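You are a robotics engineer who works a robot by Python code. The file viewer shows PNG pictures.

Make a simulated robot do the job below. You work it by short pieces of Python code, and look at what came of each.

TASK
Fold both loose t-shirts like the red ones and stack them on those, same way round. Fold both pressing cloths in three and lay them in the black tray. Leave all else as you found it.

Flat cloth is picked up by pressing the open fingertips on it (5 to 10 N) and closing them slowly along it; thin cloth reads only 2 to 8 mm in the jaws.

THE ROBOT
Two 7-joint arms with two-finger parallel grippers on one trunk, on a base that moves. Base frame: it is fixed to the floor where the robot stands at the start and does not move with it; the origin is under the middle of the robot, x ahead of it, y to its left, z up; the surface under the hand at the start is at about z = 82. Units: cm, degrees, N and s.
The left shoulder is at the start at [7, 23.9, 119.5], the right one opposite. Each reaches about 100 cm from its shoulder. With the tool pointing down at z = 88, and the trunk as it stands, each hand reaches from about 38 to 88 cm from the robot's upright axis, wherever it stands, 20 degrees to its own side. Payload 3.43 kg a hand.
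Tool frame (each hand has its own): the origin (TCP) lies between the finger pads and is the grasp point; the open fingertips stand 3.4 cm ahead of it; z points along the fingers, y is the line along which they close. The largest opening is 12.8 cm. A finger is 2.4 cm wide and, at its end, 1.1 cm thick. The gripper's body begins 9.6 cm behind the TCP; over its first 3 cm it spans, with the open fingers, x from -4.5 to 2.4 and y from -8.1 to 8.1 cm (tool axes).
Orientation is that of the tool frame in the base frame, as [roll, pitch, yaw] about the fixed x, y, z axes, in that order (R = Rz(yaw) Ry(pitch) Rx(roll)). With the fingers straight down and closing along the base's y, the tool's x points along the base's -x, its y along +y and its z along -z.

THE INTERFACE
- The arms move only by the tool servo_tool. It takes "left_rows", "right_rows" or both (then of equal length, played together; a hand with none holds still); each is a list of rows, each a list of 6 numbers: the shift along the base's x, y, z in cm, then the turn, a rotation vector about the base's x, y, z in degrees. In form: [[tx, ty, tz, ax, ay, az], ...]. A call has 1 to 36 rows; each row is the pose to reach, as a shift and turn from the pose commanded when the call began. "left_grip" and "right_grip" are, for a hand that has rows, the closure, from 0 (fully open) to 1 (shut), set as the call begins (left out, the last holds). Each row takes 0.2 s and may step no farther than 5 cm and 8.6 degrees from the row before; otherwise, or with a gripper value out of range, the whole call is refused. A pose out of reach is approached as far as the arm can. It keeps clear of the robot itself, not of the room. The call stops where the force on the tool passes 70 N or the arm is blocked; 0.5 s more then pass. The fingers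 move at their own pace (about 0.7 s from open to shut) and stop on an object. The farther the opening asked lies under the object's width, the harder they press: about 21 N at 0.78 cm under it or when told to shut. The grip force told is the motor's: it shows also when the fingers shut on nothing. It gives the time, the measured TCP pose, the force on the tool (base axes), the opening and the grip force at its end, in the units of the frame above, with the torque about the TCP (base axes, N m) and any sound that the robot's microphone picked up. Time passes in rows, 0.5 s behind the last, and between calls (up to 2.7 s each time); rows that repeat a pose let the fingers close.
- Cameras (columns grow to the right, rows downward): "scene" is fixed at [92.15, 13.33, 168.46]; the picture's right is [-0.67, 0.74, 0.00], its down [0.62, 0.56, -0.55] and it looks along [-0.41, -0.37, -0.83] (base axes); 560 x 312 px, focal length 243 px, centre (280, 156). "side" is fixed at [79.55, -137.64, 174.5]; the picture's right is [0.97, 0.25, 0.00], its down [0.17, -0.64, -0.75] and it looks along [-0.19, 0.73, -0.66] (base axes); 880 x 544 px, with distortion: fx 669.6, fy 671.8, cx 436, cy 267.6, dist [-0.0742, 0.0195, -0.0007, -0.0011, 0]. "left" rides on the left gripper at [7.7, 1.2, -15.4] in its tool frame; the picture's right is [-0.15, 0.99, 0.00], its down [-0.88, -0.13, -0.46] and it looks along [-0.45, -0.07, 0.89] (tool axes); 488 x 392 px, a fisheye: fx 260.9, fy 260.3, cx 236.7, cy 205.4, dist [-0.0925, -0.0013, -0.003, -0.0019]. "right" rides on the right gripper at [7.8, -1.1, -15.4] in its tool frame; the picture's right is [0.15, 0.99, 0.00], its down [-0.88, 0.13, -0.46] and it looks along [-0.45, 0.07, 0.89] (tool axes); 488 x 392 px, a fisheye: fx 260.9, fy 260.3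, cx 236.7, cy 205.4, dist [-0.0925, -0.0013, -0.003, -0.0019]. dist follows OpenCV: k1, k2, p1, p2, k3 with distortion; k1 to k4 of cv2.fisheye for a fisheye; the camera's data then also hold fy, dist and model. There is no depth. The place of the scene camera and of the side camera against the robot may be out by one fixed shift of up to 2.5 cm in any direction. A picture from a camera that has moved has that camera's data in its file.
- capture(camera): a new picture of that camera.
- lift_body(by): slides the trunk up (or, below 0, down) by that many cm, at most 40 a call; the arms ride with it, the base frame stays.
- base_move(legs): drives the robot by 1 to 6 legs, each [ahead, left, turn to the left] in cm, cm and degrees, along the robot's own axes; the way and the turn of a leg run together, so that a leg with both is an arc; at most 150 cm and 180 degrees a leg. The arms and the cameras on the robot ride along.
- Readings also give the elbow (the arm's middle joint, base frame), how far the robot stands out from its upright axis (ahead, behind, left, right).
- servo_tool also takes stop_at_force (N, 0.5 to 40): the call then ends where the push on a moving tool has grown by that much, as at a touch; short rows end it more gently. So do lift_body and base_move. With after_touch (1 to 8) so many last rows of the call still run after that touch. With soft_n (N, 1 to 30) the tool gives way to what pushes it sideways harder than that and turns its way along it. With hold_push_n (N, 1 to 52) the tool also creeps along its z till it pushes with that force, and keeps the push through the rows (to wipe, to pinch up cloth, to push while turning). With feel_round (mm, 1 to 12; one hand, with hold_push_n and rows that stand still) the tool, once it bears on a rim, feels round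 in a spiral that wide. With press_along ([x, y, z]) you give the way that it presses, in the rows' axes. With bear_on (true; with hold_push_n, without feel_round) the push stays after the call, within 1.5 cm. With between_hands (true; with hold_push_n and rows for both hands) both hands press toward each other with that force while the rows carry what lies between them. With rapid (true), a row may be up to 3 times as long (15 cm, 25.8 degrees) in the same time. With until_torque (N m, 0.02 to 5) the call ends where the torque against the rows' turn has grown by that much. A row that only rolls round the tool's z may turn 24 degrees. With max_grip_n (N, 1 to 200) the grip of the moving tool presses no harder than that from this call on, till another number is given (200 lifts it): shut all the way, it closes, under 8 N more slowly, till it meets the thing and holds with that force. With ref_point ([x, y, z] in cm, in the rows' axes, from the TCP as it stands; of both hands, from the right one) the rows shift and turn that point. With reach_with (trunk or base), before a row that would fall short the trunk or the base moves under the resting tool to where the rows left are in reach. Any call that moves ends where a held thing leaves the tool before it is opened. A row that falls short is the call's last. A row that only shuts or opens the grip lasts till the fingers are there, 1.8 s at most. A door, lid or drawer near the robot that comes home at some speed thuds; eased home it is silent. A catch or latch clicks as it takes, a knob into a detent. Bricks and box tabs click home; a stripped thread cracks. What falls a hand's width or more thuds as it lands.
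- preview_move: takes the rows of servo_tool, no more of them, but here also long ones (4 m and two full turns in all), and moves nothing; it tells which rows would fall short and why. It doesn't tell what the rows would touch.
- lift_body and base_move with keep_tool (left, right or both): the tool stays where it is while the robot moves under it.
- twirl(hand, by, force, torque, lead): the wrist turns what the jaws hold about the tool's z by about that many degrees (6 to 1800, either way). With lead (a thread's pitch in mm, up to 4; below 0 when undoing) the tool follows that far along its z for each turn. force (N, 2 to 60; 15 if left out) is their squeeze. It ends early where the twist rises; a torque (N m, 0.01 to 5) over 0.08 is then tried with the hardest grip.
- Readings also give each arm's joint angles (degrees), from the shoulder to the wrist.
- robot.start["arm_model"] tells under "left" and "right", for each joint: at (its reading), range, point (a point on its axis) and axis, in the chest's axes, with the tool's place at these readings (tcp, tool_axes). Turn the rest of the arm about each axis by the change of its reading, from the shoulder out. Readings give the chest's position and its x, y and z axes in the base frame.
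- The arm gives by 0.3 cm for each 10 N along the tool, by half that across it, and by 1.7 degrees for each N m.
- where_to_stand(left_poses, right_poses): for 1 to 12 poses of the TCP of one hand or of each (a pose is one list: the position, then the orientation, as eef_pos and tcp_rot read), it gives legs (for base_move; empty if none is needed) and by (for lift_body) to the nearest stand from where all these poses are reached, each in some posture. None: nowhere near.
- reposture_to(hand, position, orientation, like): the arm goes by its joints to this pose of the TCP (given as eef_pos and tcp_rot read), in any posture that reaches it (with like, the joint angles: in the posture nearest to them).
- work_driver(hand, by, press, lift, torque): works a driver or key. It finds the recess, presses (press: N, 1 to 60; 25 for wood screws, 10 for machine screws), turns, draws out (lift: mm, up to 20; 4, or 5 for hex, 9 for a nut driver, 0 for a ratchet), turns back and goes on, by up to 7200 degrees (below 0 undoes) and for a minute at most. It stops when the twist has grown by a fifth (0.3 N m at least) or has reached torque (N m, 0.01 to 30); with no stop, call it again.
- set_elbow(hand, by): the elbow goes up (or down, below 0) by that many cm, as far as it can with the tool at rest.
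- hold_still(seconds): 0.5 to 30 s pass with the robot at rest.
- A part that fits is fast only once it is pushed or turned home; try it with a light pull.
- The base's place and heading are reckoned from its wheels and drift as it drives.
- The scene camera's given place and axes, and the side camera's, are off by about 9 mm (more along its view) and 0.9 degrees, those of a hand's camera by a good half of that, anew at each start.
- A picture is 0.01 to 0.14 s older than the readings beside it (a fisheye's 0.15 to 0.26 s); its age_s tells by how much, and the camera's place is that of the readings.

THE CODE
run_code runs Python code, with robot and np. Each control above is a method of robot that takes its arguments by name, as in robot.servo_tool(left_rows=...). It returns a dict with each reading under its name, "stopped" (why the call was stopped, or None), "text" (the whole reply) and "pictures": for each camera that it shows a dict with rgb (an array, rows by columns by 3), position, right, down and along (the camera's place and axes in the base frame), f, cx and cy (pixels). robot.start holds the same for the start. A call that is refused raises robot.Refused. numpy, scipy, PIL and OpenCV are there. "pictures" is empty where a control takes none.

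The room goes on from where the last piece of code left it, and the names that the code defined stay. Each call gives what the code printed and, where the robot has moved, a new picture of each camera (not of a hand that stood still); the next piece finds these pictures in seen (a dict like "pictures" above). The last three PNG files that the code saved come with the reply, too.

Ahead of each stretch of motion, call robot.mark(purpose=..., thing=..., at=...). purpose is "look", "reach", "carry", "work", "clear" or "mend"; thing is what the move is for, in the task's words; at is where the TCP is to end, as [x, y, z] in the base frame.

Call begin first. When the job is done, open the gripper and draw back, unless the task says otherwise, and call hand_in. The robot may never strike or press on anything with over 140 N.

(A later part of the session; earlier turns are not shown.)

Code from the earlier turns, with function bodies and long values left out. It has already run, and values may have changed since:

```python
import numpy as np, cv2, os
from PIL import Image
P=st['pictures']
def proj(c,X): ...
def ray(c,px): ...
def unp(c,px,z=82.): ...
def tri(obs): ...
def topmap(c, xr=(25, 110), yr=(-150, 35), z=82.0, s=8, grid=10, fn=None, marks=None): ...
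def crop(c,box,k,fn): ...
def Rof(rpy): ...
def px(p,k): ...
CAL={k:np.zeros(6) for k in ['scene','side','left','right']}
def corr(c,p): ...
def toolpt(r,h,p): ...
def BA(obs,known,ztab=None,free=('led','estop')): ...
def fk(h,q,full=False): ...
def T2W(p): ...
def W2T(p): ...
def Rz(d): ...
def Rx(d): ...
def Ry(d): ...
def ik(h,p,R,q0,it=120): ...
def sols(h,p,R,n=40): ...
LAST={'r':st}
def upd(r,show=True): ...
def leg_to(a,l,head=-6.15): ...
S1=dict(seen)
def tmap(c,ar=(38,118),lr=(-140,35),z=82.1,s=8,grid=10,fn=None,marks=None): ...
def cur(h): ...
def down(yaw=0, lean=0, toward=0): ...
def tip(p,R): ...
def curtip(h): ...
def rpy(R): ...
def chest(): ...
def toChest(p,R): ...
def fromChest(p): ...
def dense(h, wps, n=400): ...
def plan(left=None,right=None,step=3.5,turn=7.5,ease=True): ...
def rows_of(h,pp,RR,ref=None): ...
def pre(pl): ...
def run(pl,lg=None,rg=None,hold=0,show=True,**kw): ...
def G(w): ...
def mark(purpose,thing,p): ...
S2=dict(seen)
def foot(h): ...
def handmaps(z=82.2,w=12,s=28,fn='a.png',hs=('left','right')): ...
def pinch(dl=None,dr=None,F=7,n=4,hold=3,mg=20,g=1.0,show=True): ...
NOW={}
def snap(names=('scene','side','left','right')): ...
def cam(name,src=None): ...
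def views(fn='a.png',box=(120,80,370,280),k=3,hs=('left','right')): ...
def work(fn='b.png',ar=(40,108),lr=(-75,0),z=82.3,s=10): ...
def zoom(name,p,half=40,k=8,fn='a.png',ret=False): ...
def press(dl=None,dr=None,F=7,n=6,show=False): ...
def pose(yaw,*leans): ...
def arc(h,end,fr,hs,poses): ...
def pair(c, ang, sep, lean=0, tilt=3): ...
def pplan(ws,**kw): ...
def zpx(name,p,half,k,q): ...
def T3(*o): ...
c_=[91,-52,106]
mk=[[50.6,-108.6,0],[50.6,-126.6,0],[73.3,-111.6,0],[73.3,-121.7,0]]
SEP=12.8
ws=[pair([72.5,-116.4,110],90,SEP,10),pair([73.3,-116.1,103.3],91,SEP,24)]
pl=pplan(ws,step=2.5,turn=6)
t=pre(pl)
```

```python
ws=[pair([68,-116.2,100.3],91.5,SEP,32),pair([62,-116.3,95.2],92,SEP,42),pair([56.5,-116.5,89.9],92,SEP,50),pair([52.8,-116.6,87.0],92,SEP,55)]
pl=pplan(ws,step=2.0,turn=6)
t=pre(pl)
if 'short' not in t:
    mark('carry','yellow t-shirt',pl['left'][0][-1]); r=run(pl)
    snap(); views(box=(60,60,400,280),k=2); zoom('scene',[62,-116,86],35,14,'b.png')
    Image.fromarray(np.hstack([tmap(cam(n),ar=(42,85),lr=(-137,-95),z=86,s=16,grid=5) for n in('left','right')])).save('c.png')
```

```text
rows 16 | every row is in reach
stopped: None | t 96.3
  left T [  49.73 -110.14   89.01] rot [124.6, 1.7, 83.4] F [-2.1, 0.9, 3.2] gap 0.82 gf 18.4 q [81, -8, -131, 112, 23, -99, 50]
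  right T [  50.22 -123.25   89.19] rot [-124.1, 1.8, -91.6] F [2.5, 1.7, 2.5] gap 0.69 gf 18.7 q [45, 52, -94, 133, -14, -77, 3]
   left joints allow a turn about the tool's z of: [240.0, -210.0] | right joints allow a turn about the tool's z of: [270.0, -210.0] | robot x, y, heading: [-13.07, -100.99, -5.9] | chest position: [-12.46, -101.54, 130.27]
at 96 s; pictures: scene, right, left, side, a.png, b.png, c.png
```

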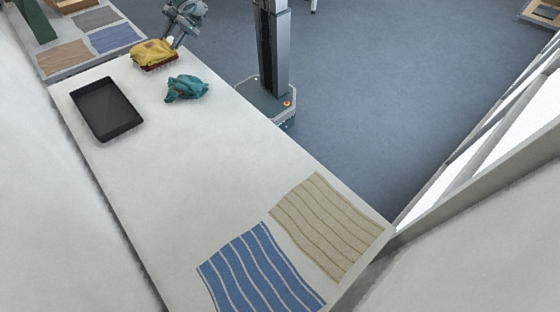

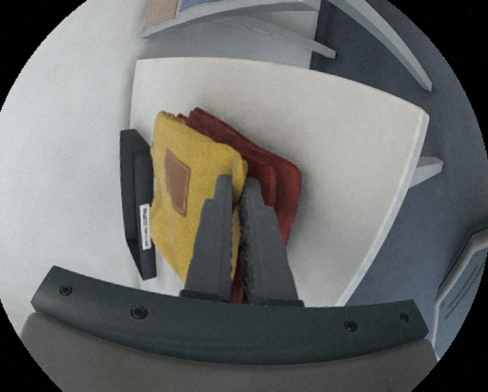

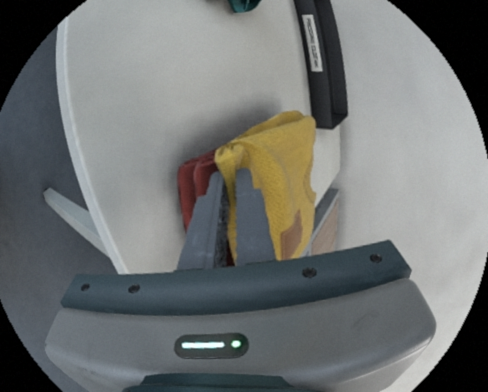

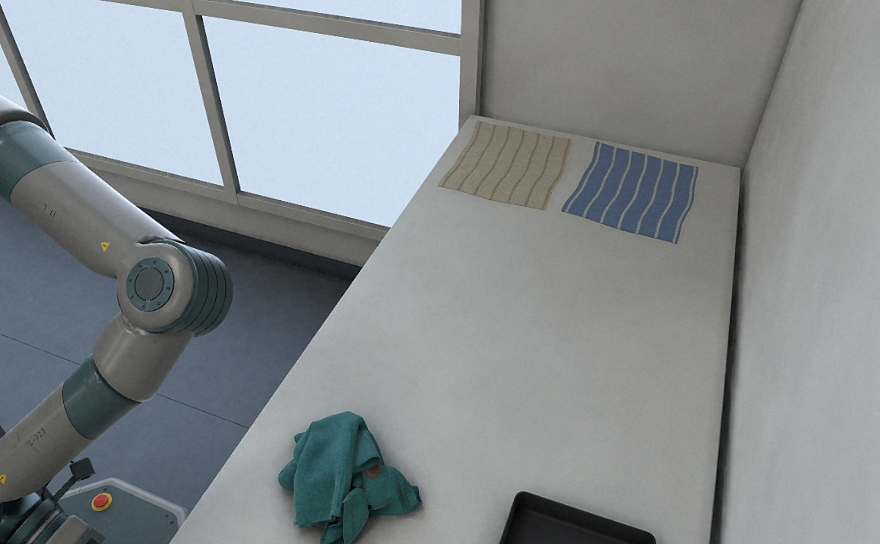

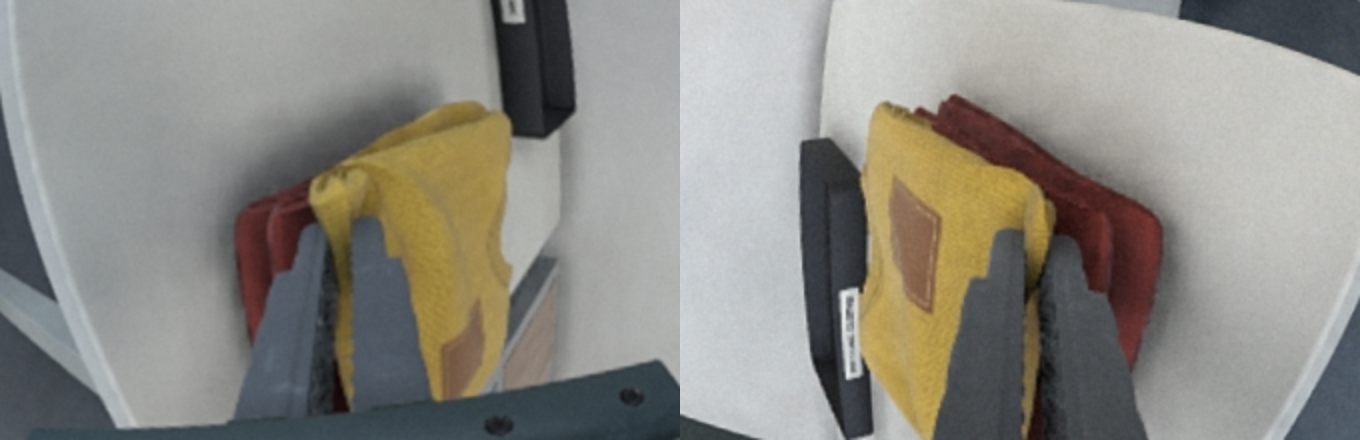

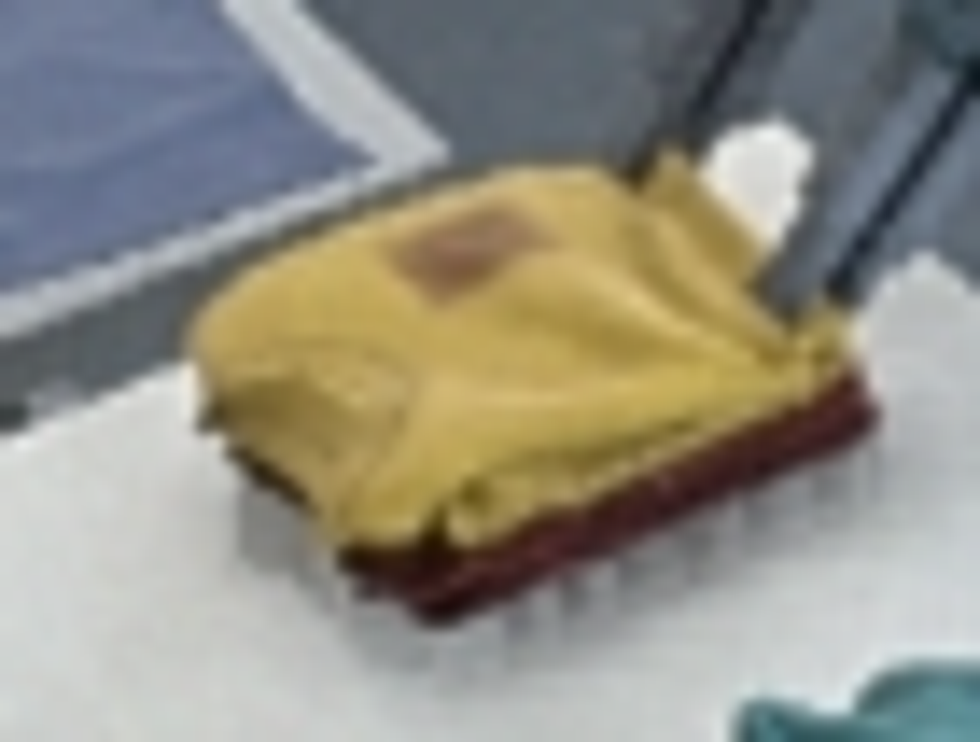

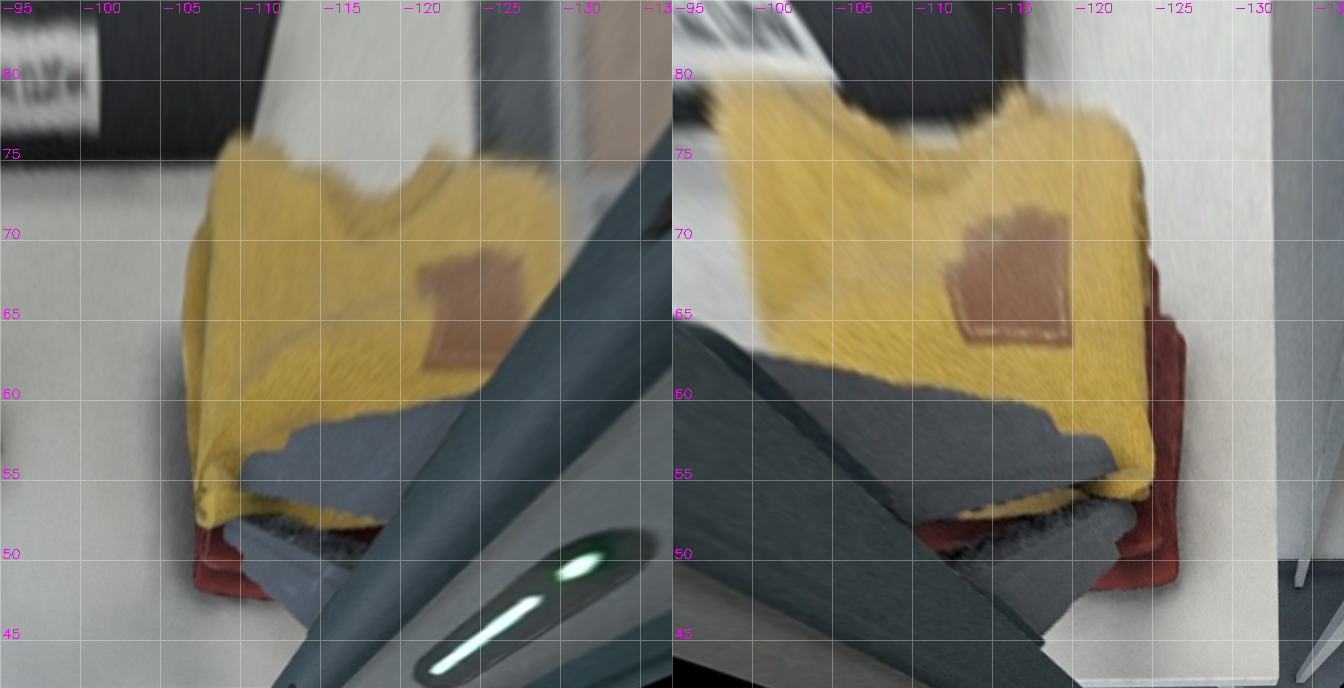

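```python
pl=pplan([pair([51.5,-116.8,86.9],92,SEP,56)],step=.8,ease=False)
mark('carry','yellow t-shirt',pl['left'][0][-1]); r=run(pl,show=False)
a=pair([50.6,-116.8,87.3],92,SEP,56); b=pair([46.8,-116.8,89.3],92,SEP,50)
pl=plan(left=[a[0],b[0],([52,-103,98],pose(-70,(20,180))),([60,-88,104],pose(-45))],right=[a[1],b[1],([52,-122,98],pose(70,(22,180))),([60,-117,106],pose(45))],step=3.0,turn=7.5)
t=pre(pl)
if 'short' not in t:
    mark('clear','yellow t-shirt',pl['left'][0][-1]); r=run(pl,lg=G(2.4),rg=G(2.4))
    snap(); zoom('scene',[62,-116,86],35,14,'b.png'); views(box=(0,0,488,300),k=2)
    Image.fromarray(np.hstack([tmap(cam(n),ar=(42,85),lr=(-137,-95),z=86.5,s=16,grid=5) for n in('left','right')])).save('c.png')
```

```text
rows 15 | every row is in reach
stopped: None | t 101.4
  left T [ 59.99 -87.98 107.25] rot [-179.5, 0.1, 129.0] F [0.3, 0.2, -0.4] gap 2.43 gf 0.1 q [93, 32, -93, 98, 93, -88, 22]
  right T [  59.86 -117.08  108.87] rot [179.0, -0.3, -141.1] F [-0.6, 0.3, 0.1] gap 2.38 gf 0.0 q [83, 32, -76, 99, 87, -101, 21]
   left joints allow a turn about the tool's z of: [190.0, -150.0] | right joints allow a turn about the tool's z of: [150.0, -190.0] | robot x, y, heading: [-13.07, -100.99, -5.9] | chest position: [-12.23, -101.4, 130.31]
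at 101 s; pictures: scene, right, left, side, b.png, a.png, c.png
```

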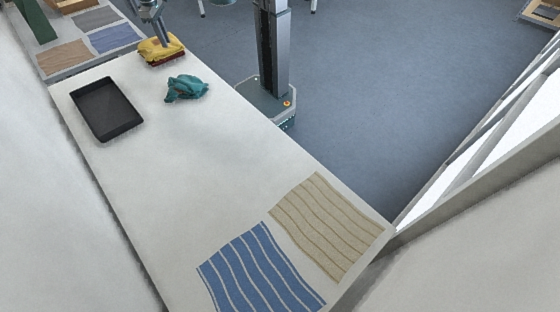

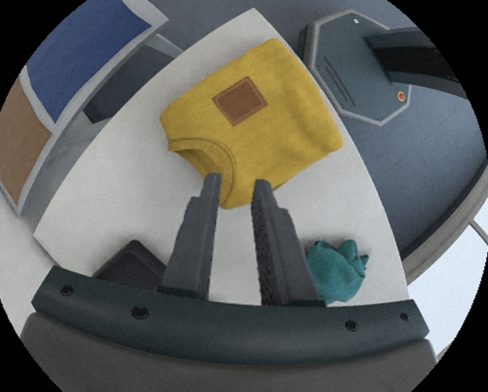

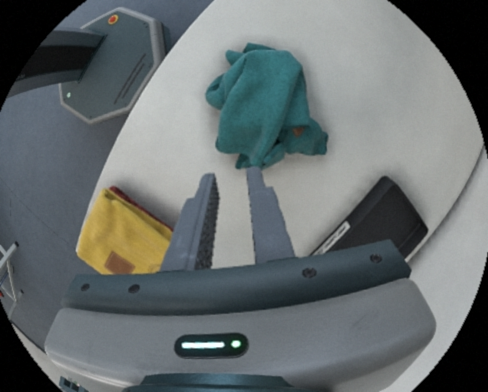

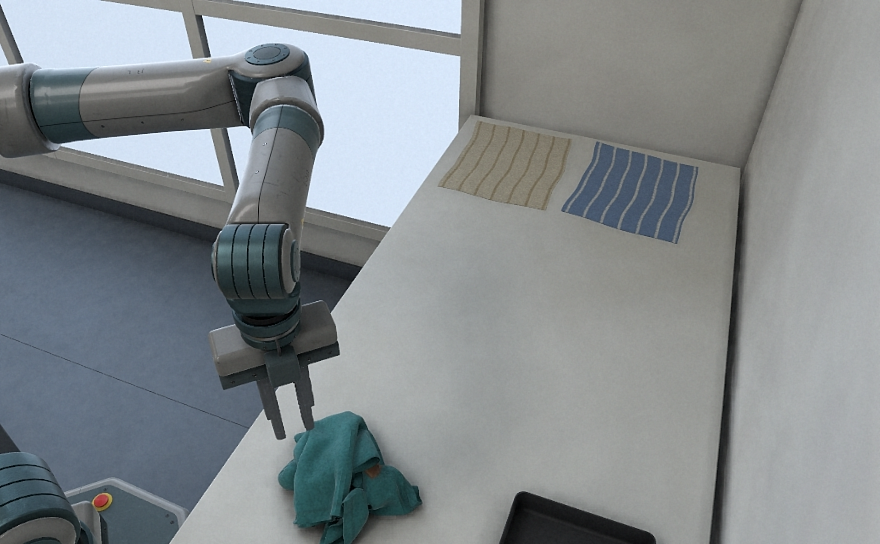

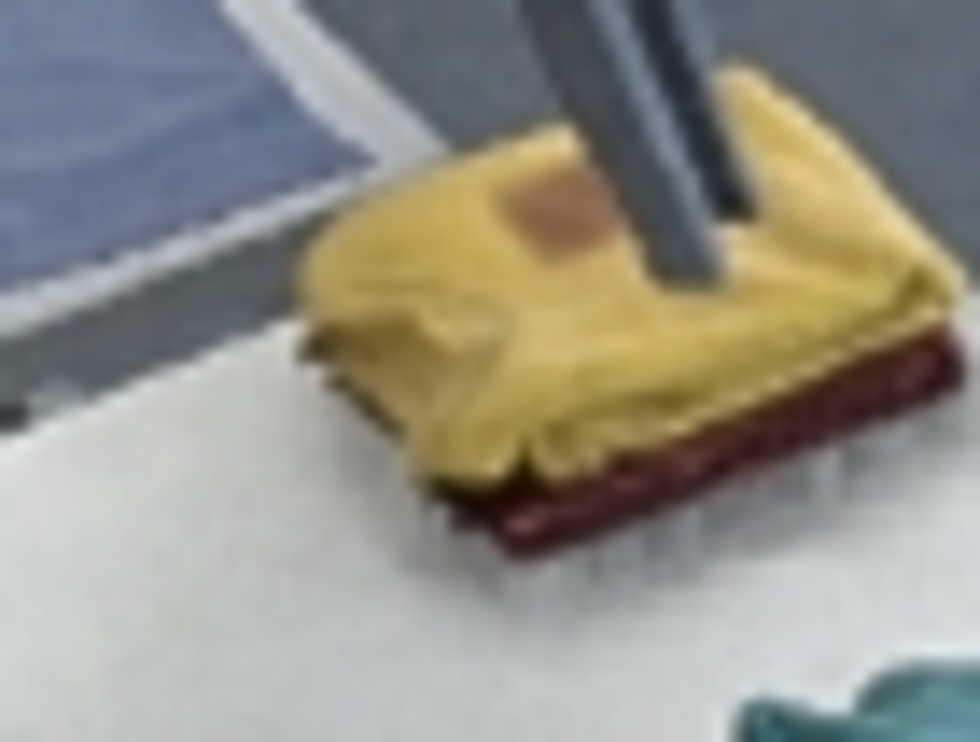

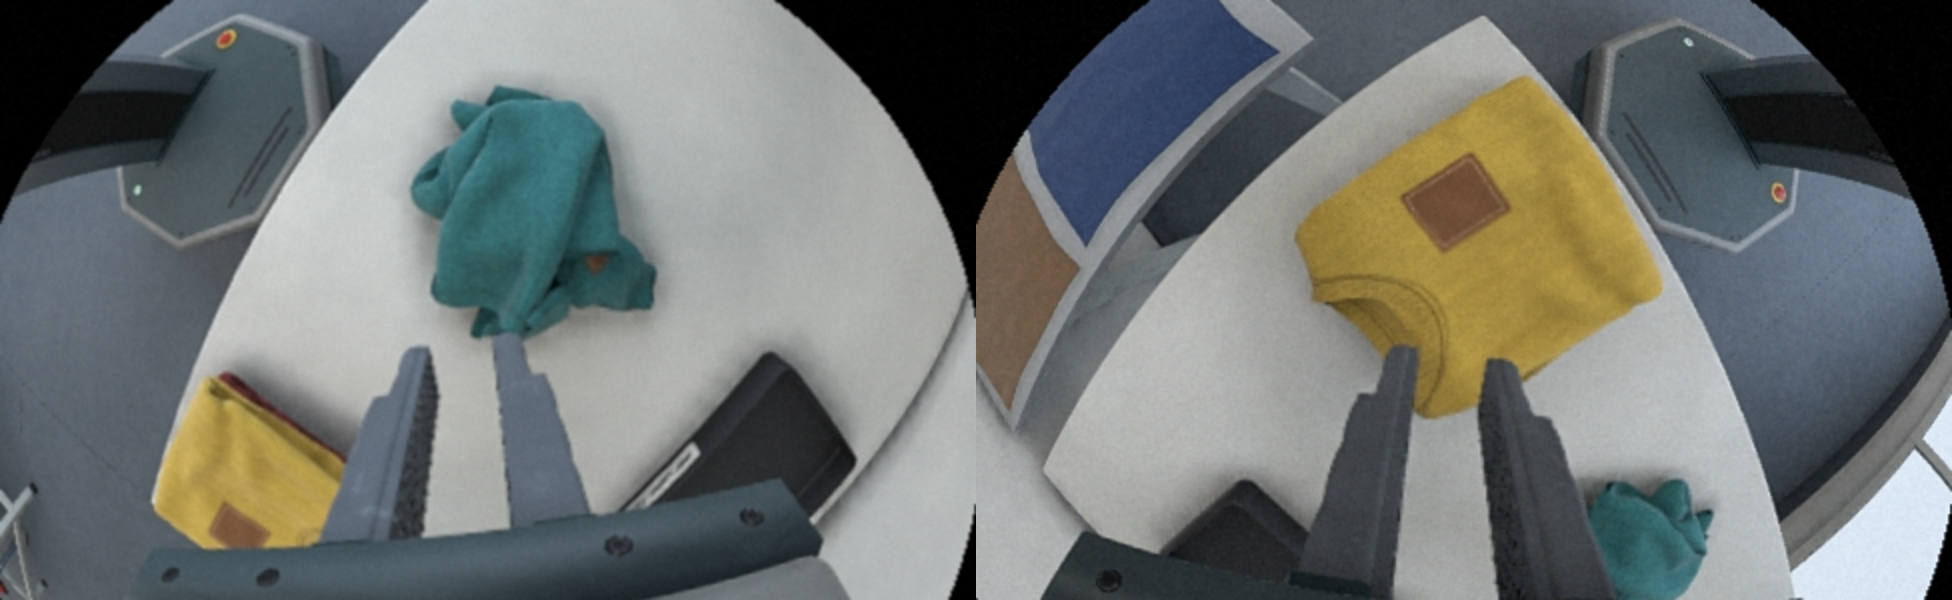

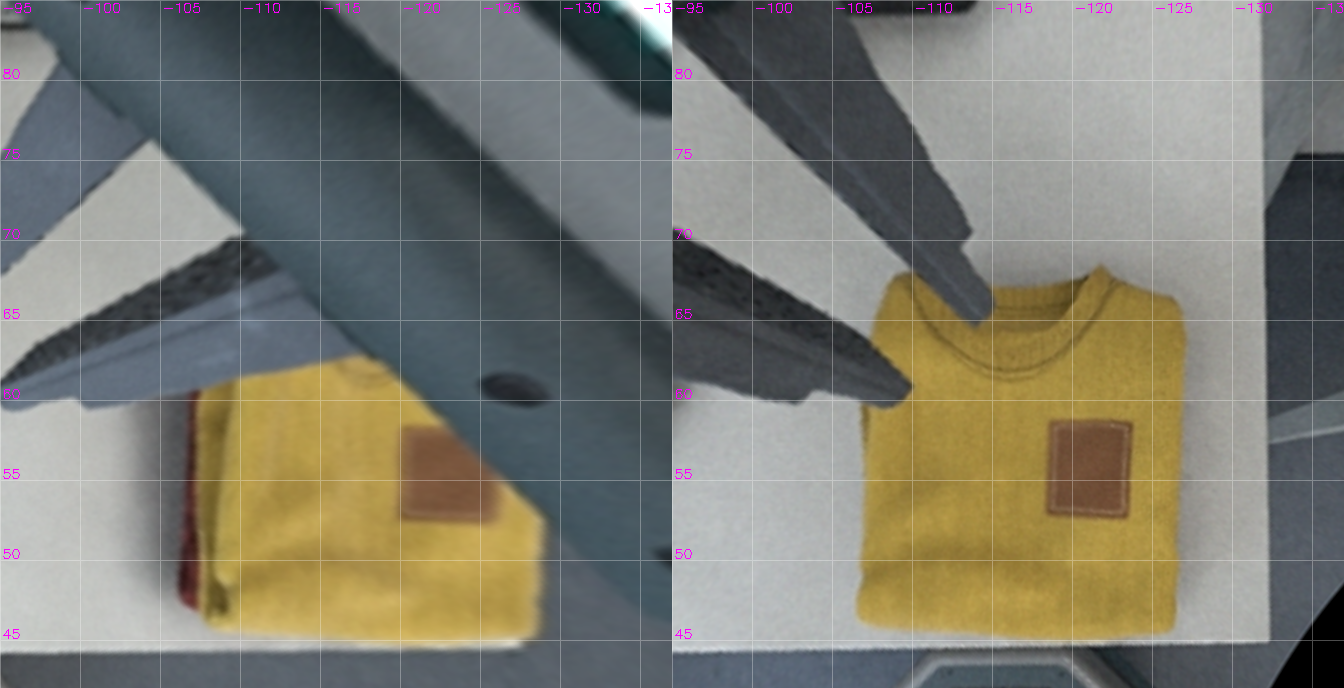

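```python
a=tmap(cam('scene',P),ar=(40,82),lr=(-140,-98),z=82.6,s=16,grid=5); b=tmap(cam('scene'),ar=(40,82),lr=(-140,-98),z=82.6,s=16,grid=5)
Image.fromarray(np.hstack([a,b])).save('a.png')
# height of the yellow top: pocket corners from both hands
for pl_,pr_ in(((208,262),(214,97)),((230,251),(247,76)),((268,262),(266,101))):
    pass
print(T3(('left',(104.5,262)),('right',(266.5,102))),T3(('left',(116,251)),('right',(234,125))),T3(('left',(116,251)),('right',(266.5,102))),T3(('left',(104.5,262)),('right',(247,76))))
Image.fromarray(np.hstack([crop(NOW['left'],(150,20,350,190),5,None),crop(NOW['side'],(255,400,455,570),5,None)])).save('b.png')
```

```text
(array([  52.8, -119.3,   90.9]), array([0.24, 0.24])) (array([  55.9, -118.5,   87.8]), array([2.46, 2.46])) (array([  53.1, -118.8,   87.1]), array([0.34, 0.34])) (array([  52.5, -123.5,   87.4]), array([0.25, 0.25]))
at 101 s; pictures: a.png, b.png
```

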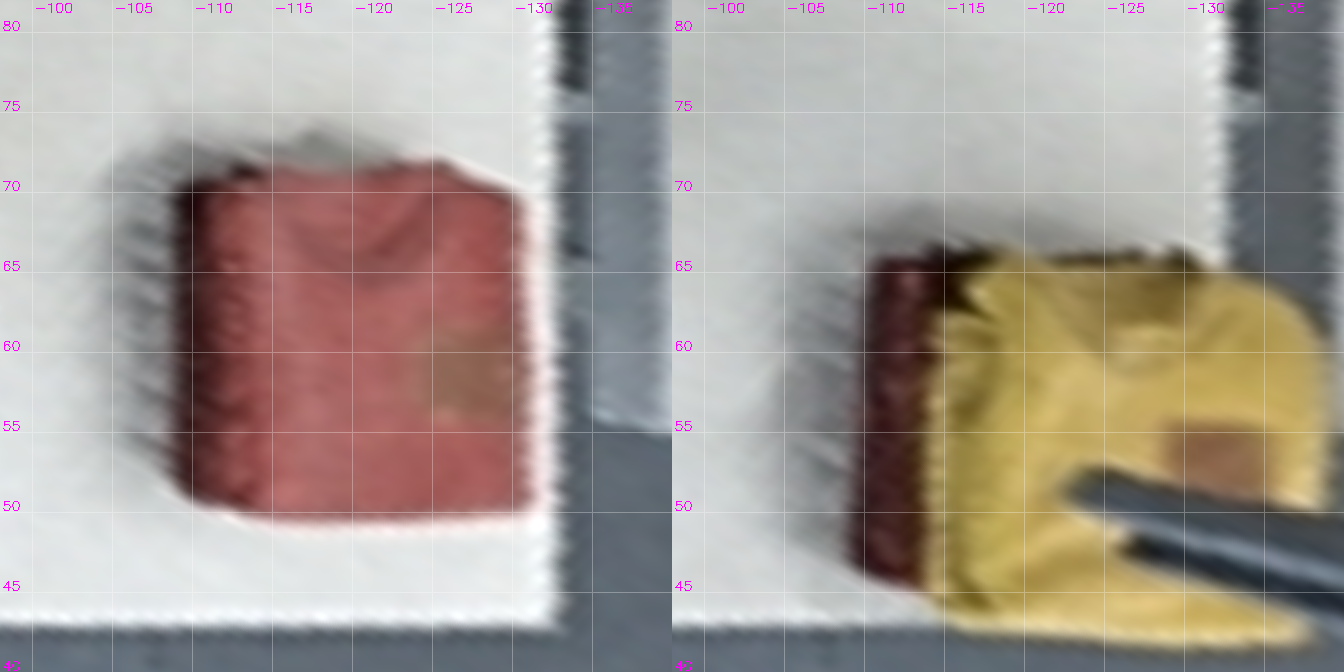

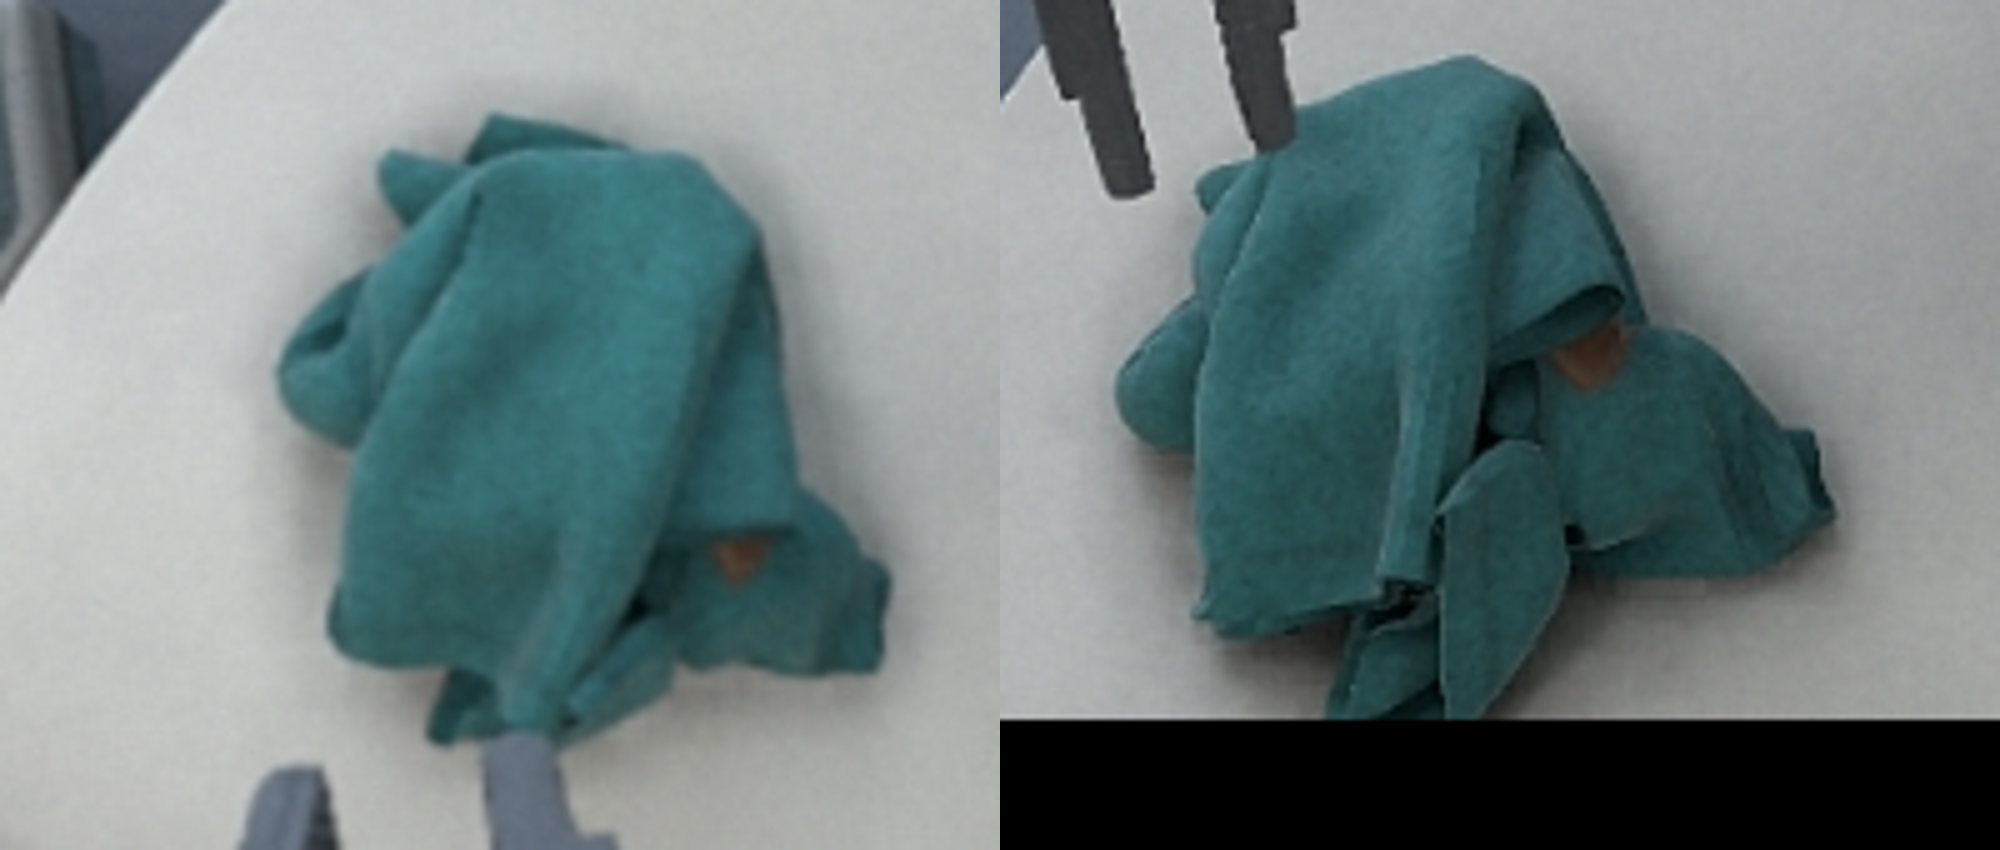

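```python
DR=np.zeros(3)   # true table frame -> odometry: shift a, shift l, turn (deg) about (60,-60)
def drift_cam(c,d):
    c=dict(c); R=Rz(d[2]); o=T2W([60,-60,0])
    c['position']=o+R@(c['position']-o)+T2W([d[0],d[1],0])
    for k in('right','down','along'): c[k]=R@c[k]
    return c
def cam(name,src=None,d=None):
    c=corr((src or NOW)[name],CAL[name])
    return drift_cam(c,DR if d is None else d) if name in('scene','side') else c
def true2odo(p,d=None):
    d=DR if d is None else d; o=np.array([60,-60,0.]); return o+Rz(d[2])@(np.array(p,float)-o)+[d[0],d[1],0]
def edge_pts(name,lrange,a0=43.5,w=3.0,z=82.0):
    # table's near edge in a rectified picture: strongest bright-to-dark step going toward the robot
    s=8; im=tmap(cam(name),ar=(a0-w,a0+w),lr=lrange,z=z,s=s,grid=0).astype(float).mean(2)
    im=cv2.GaussianBlur(im,(0,0),1.2); g=im[:-1]-im[1:]; out=[]
    for j in range(4,im.shape[1]-4,16):
        i=np.argmax(g[:,j])
        if g[i,j]>5 and im[:,j].min()>15: out.append((a0+w-(i+1)/s,lrange[1]-(j+.5)/s))
    return np.array(out)
for n,lr in(('left',(-128,-55)),('right',(-130,-70)),('side',(-90,20))):
    e=edge_pts(n,lr); k=np.polyfit(e[:,1],e[:,0],1); res=e[:,0]-np.polyval(k,e[:,1]); g=np.abs(res)<2*np.median(np.abs(res))+.05; k=np.polyfit(e[g,1],e[g,0],1)
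    print(n,len(e),'a at -60,-85,-120:',np.polyval(k,[-60,-85,-120]).round(2),'slope deg',np.degrees(k[0]).round(2))
for y in(-1,1):
    print(proj(cam('side'),toolpt(LAST['r'],'left',[0,y*1.75,3.4])))
print(unp(cam('side'),(281,438),103.85),toolpt(LAST['r'],'left',[0,-1.75,3.4]),unp(cam('side'),(310,429),103.85),toolpt(LAST['r'],'left',[0,1.75,3.4]))
Image.fromarray(np.hstack([tmap(cam(n),ar=(42,92),lr=(-105,-62),z=83,s=16,grid=5) for n in('left','side')])).save('a.png')
```

```text
left 27 a at -60,-85,-120: [42.45 42.66 42.95] slope deg -0.47
right 30 a at -60,-85,-120: [42.36 42.75 43.29] slope deg -0.89
side 29 a at -60,-85,-120: [42.67 42.82 43.03] slope deg -0.34
[282.4395387  431.59087951]
[310.03901662 422.33141848]
[ 49.05234293 -95.91373487 103.85      ] [ 48.8407058  -95.02453161 103.86540605] [ 51.94628252 -93.74524172 103.85      ] [ 51.56064665 -92.82203554 103.83486323]
at 101 s; pictures: a.png
```

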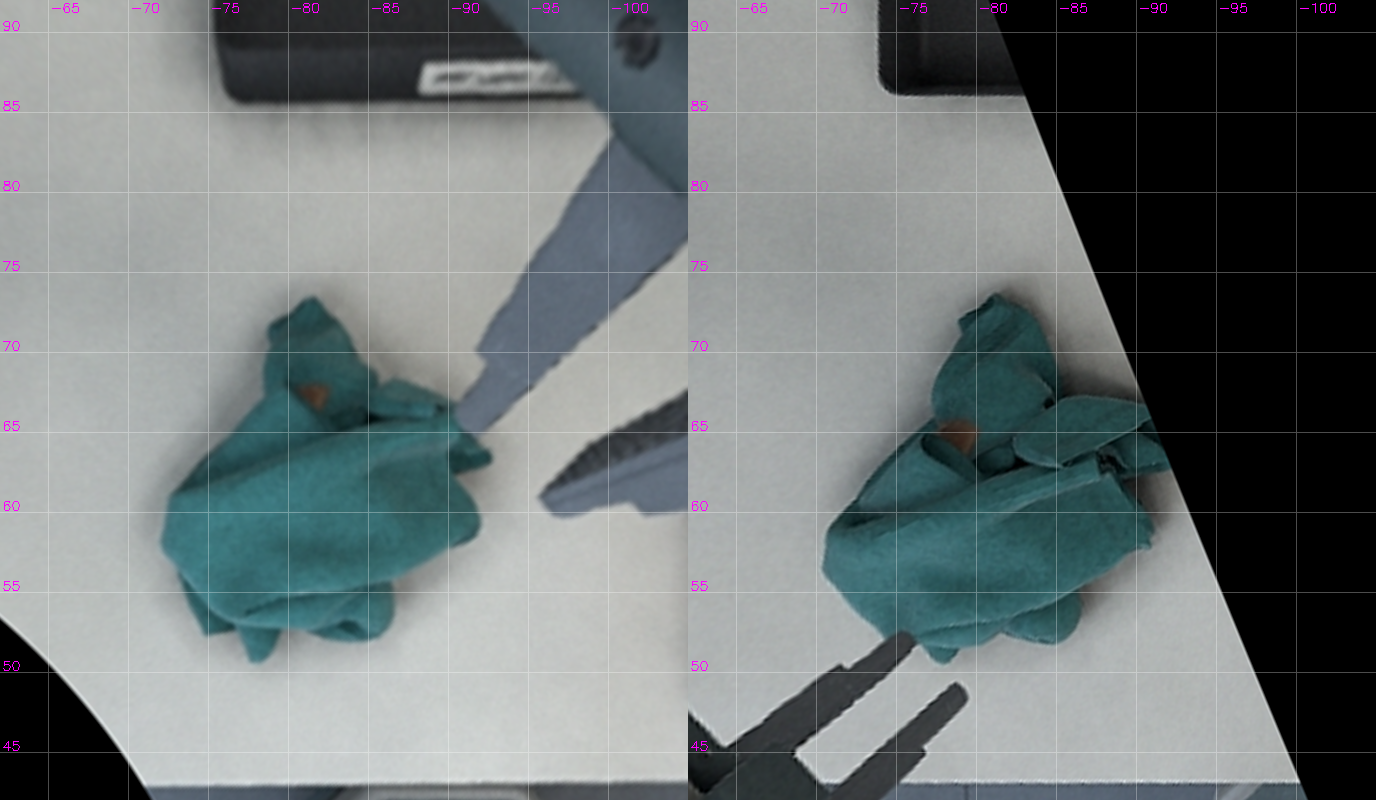

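```python
def zoomc(c,p,halfcm=9,out=600):
    u,v=proj(c,T2W(p)); d=np.linalg.norm(T2W(p)-c['position']); h=halfcm*c['f']/d
    M=np.array([[2*h/out,0,u-h],[0,2*h/out,v-h]])
    return cv2.warpAffine(c['rgb'],M,(out,out),flags=cv2.INTER_CUBIC|cv2.WARP_INVERSE_MAP),M
def enh(im,g=0.7):
    f=(im/255.)**g; f=f+1.0*(f-cv2.GaussianBlur(f,(0,0),10)); return (np.clip(f,0,1)*255).astype(np.uint8)
p=[61,-88,85]
ZZ=[zoomc(c,p) for c in(cam('side'),cam('left'),cam('right',S1))]
Image.fromarray(np.hstack([enh(z[0]) for z in ZZ])).save('a.png')
ZZ2=[zoomc(c,[61,-83,85],15) for c in(cam('right'),cam('right',S2),cam('scene'))]
Image.fromarray(np.hstack([enh(z[0]) for z in ZZ2])).save('b.png')
# average several side pictures to cut the grain
acc=np.mean([robot.capture(camera='side')['pictures']['side']['rgb'].astype(float) for _ in range(8)],0)
c=dict(cam('side')); c['rgb']=acc.astype(np.uint8); Image.fromarray(enh(zoomc(c,[61,-83,85],14,1100)[0],.6)).save('c.png')
```

```text
at 101 s; pictures: a.png, b.png, c.png
```

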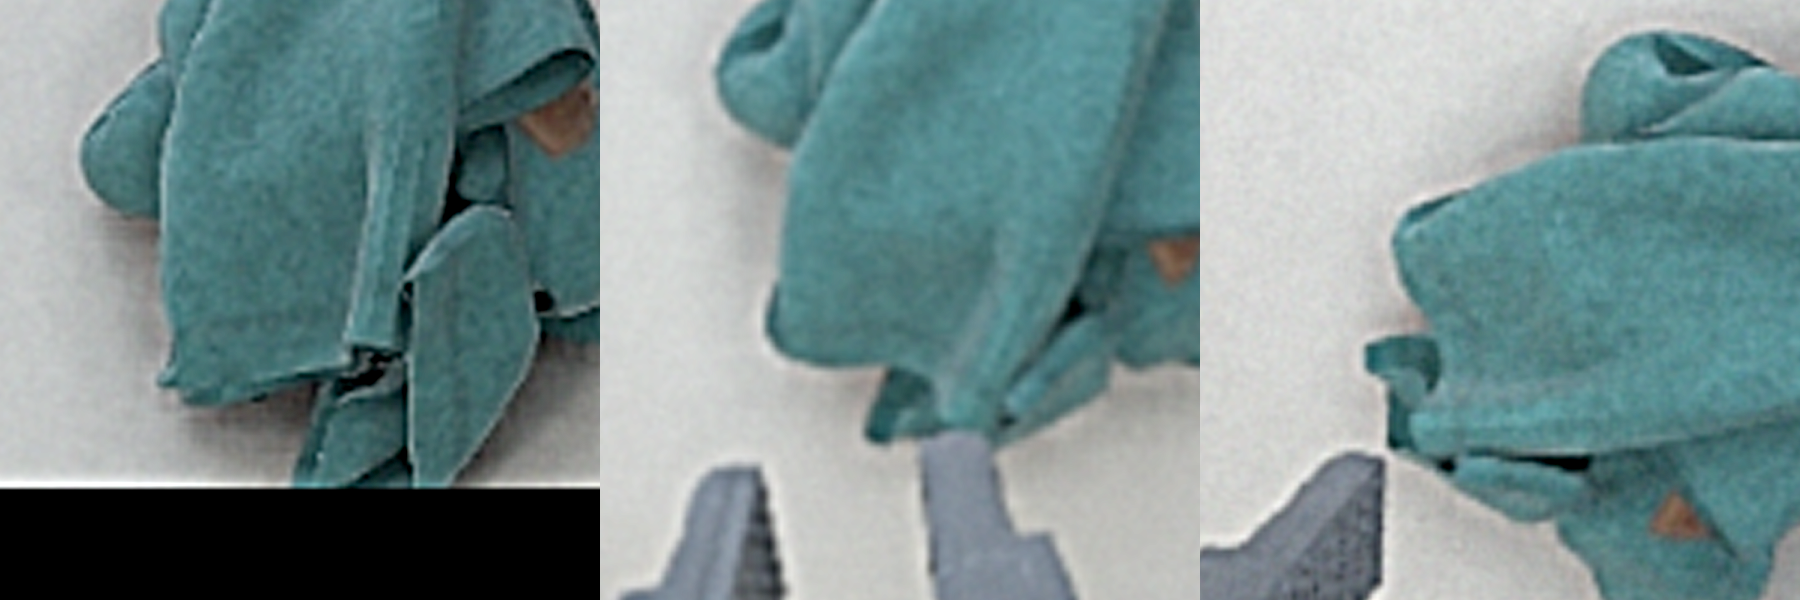

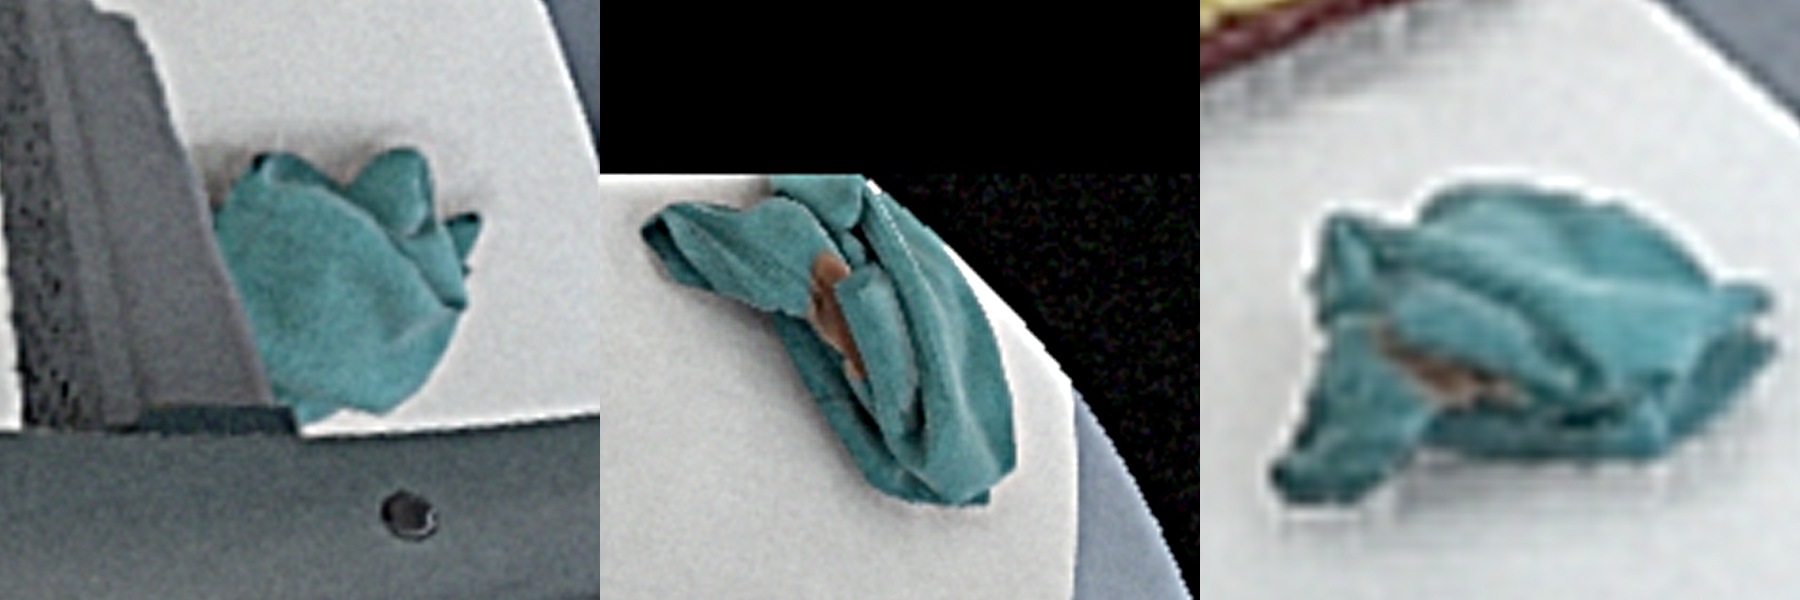

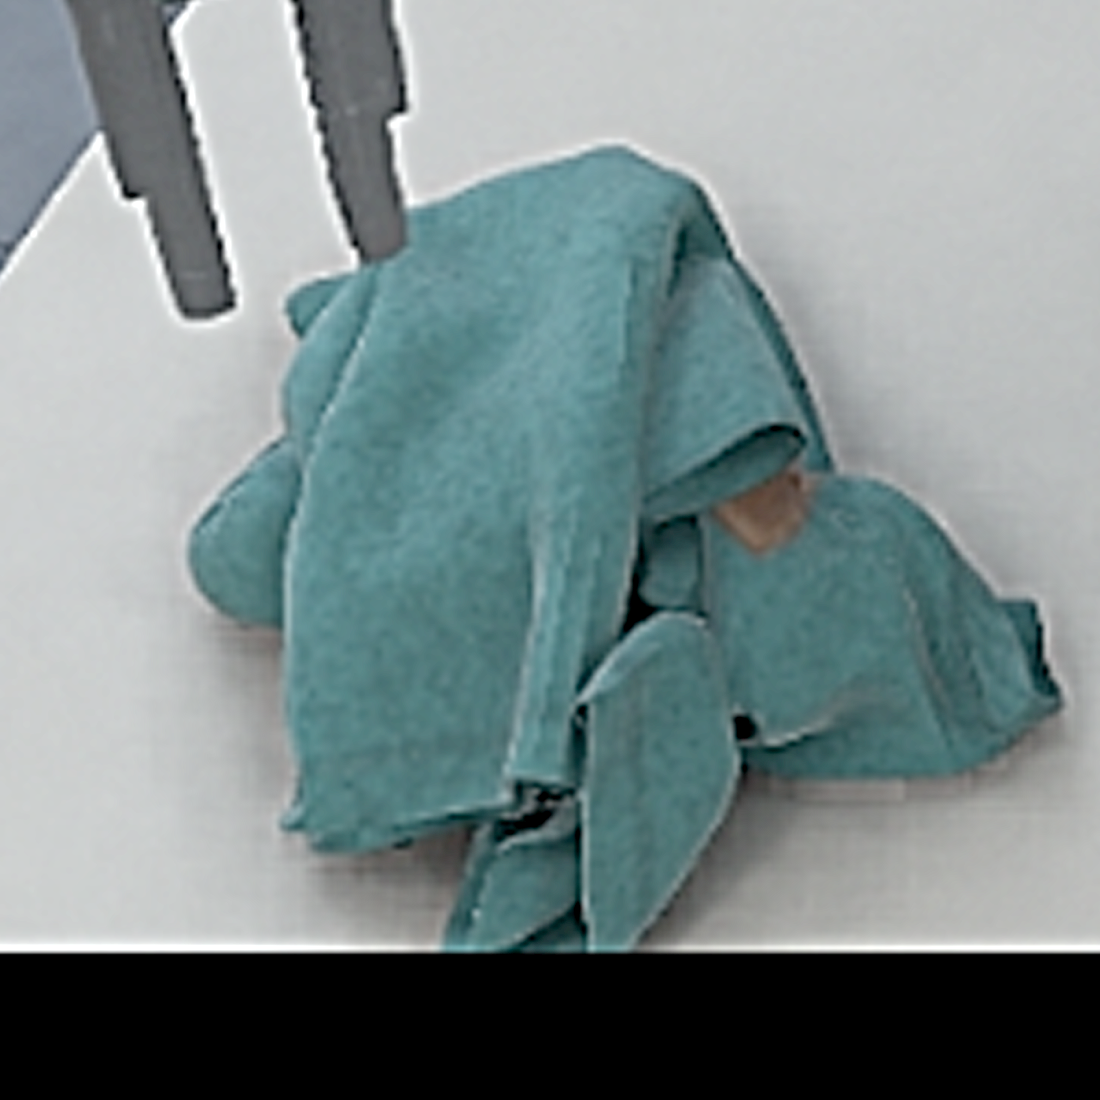

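```python
pl=plan(left=[([59.5,-89,96],pose(-5)),([59.3,-89.3,88.3],pose(25))],right=[([44.5,-116.8,95],pose(10)),([42.9,-116.8,82.8],pose(1))],step=4,turn=8)
t=pre(pl)
if 'short' not in t:
    mark('mend','stack of red t-shirts',pl['right'][0][-1]); r=run(pl,lg=G(3.8),rg=G(10),show=False)
    pl=plan(right=[([49.1,-116.3,82.8],pose(2))],step=1.0)
    mark('mend','stack of red t-shirts',pl['right'][0][-1]); r=run(pl)
    snap(); a=tmap(cam('scene',P),ar=(40,82),lr=(-140,-98),z=82.6,s=16,grid=5); b=tmap(cam('scene'),ar=(40,82),lr=(-140,-98),z=82.6,s=16,grid=5)
    Image.fromarray(np.hstack([a,b])).save('a.png'); handmaps(z=83.7,fn='b.png',hs=('left',),s=36); views('c.png',hs=('left',),k=4)
```

```text
rows 11 | every row is in reach
stopped: None | t 106.2
  left T [ 59.3  -89.43  91.64] rot [179.8, -0.1, -161.5] F [-0.1, -0.2, 0.4] gap 3.83 gf 0.2 q [80, 29, -98, 95, 80, -78, 92]
  right T [  49.11 -116.21   86.19] rot [-179.9, -0.3, 175.9] F [-0.8, 0.0, -0.5] gap 10.02 gf 0.0 q [61, 35, -85, 111, 64, -88, 74]
   right joints allow a turn about the tool's z of: [120.0, -260.0] | robot x, y, heading: [-13.07, -100.99, -5.9] | chest position: [-12.27, -101.4, 130.43]
at 106 s; pictures: scene, right, left, side, a.png, b.png, c.png
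```

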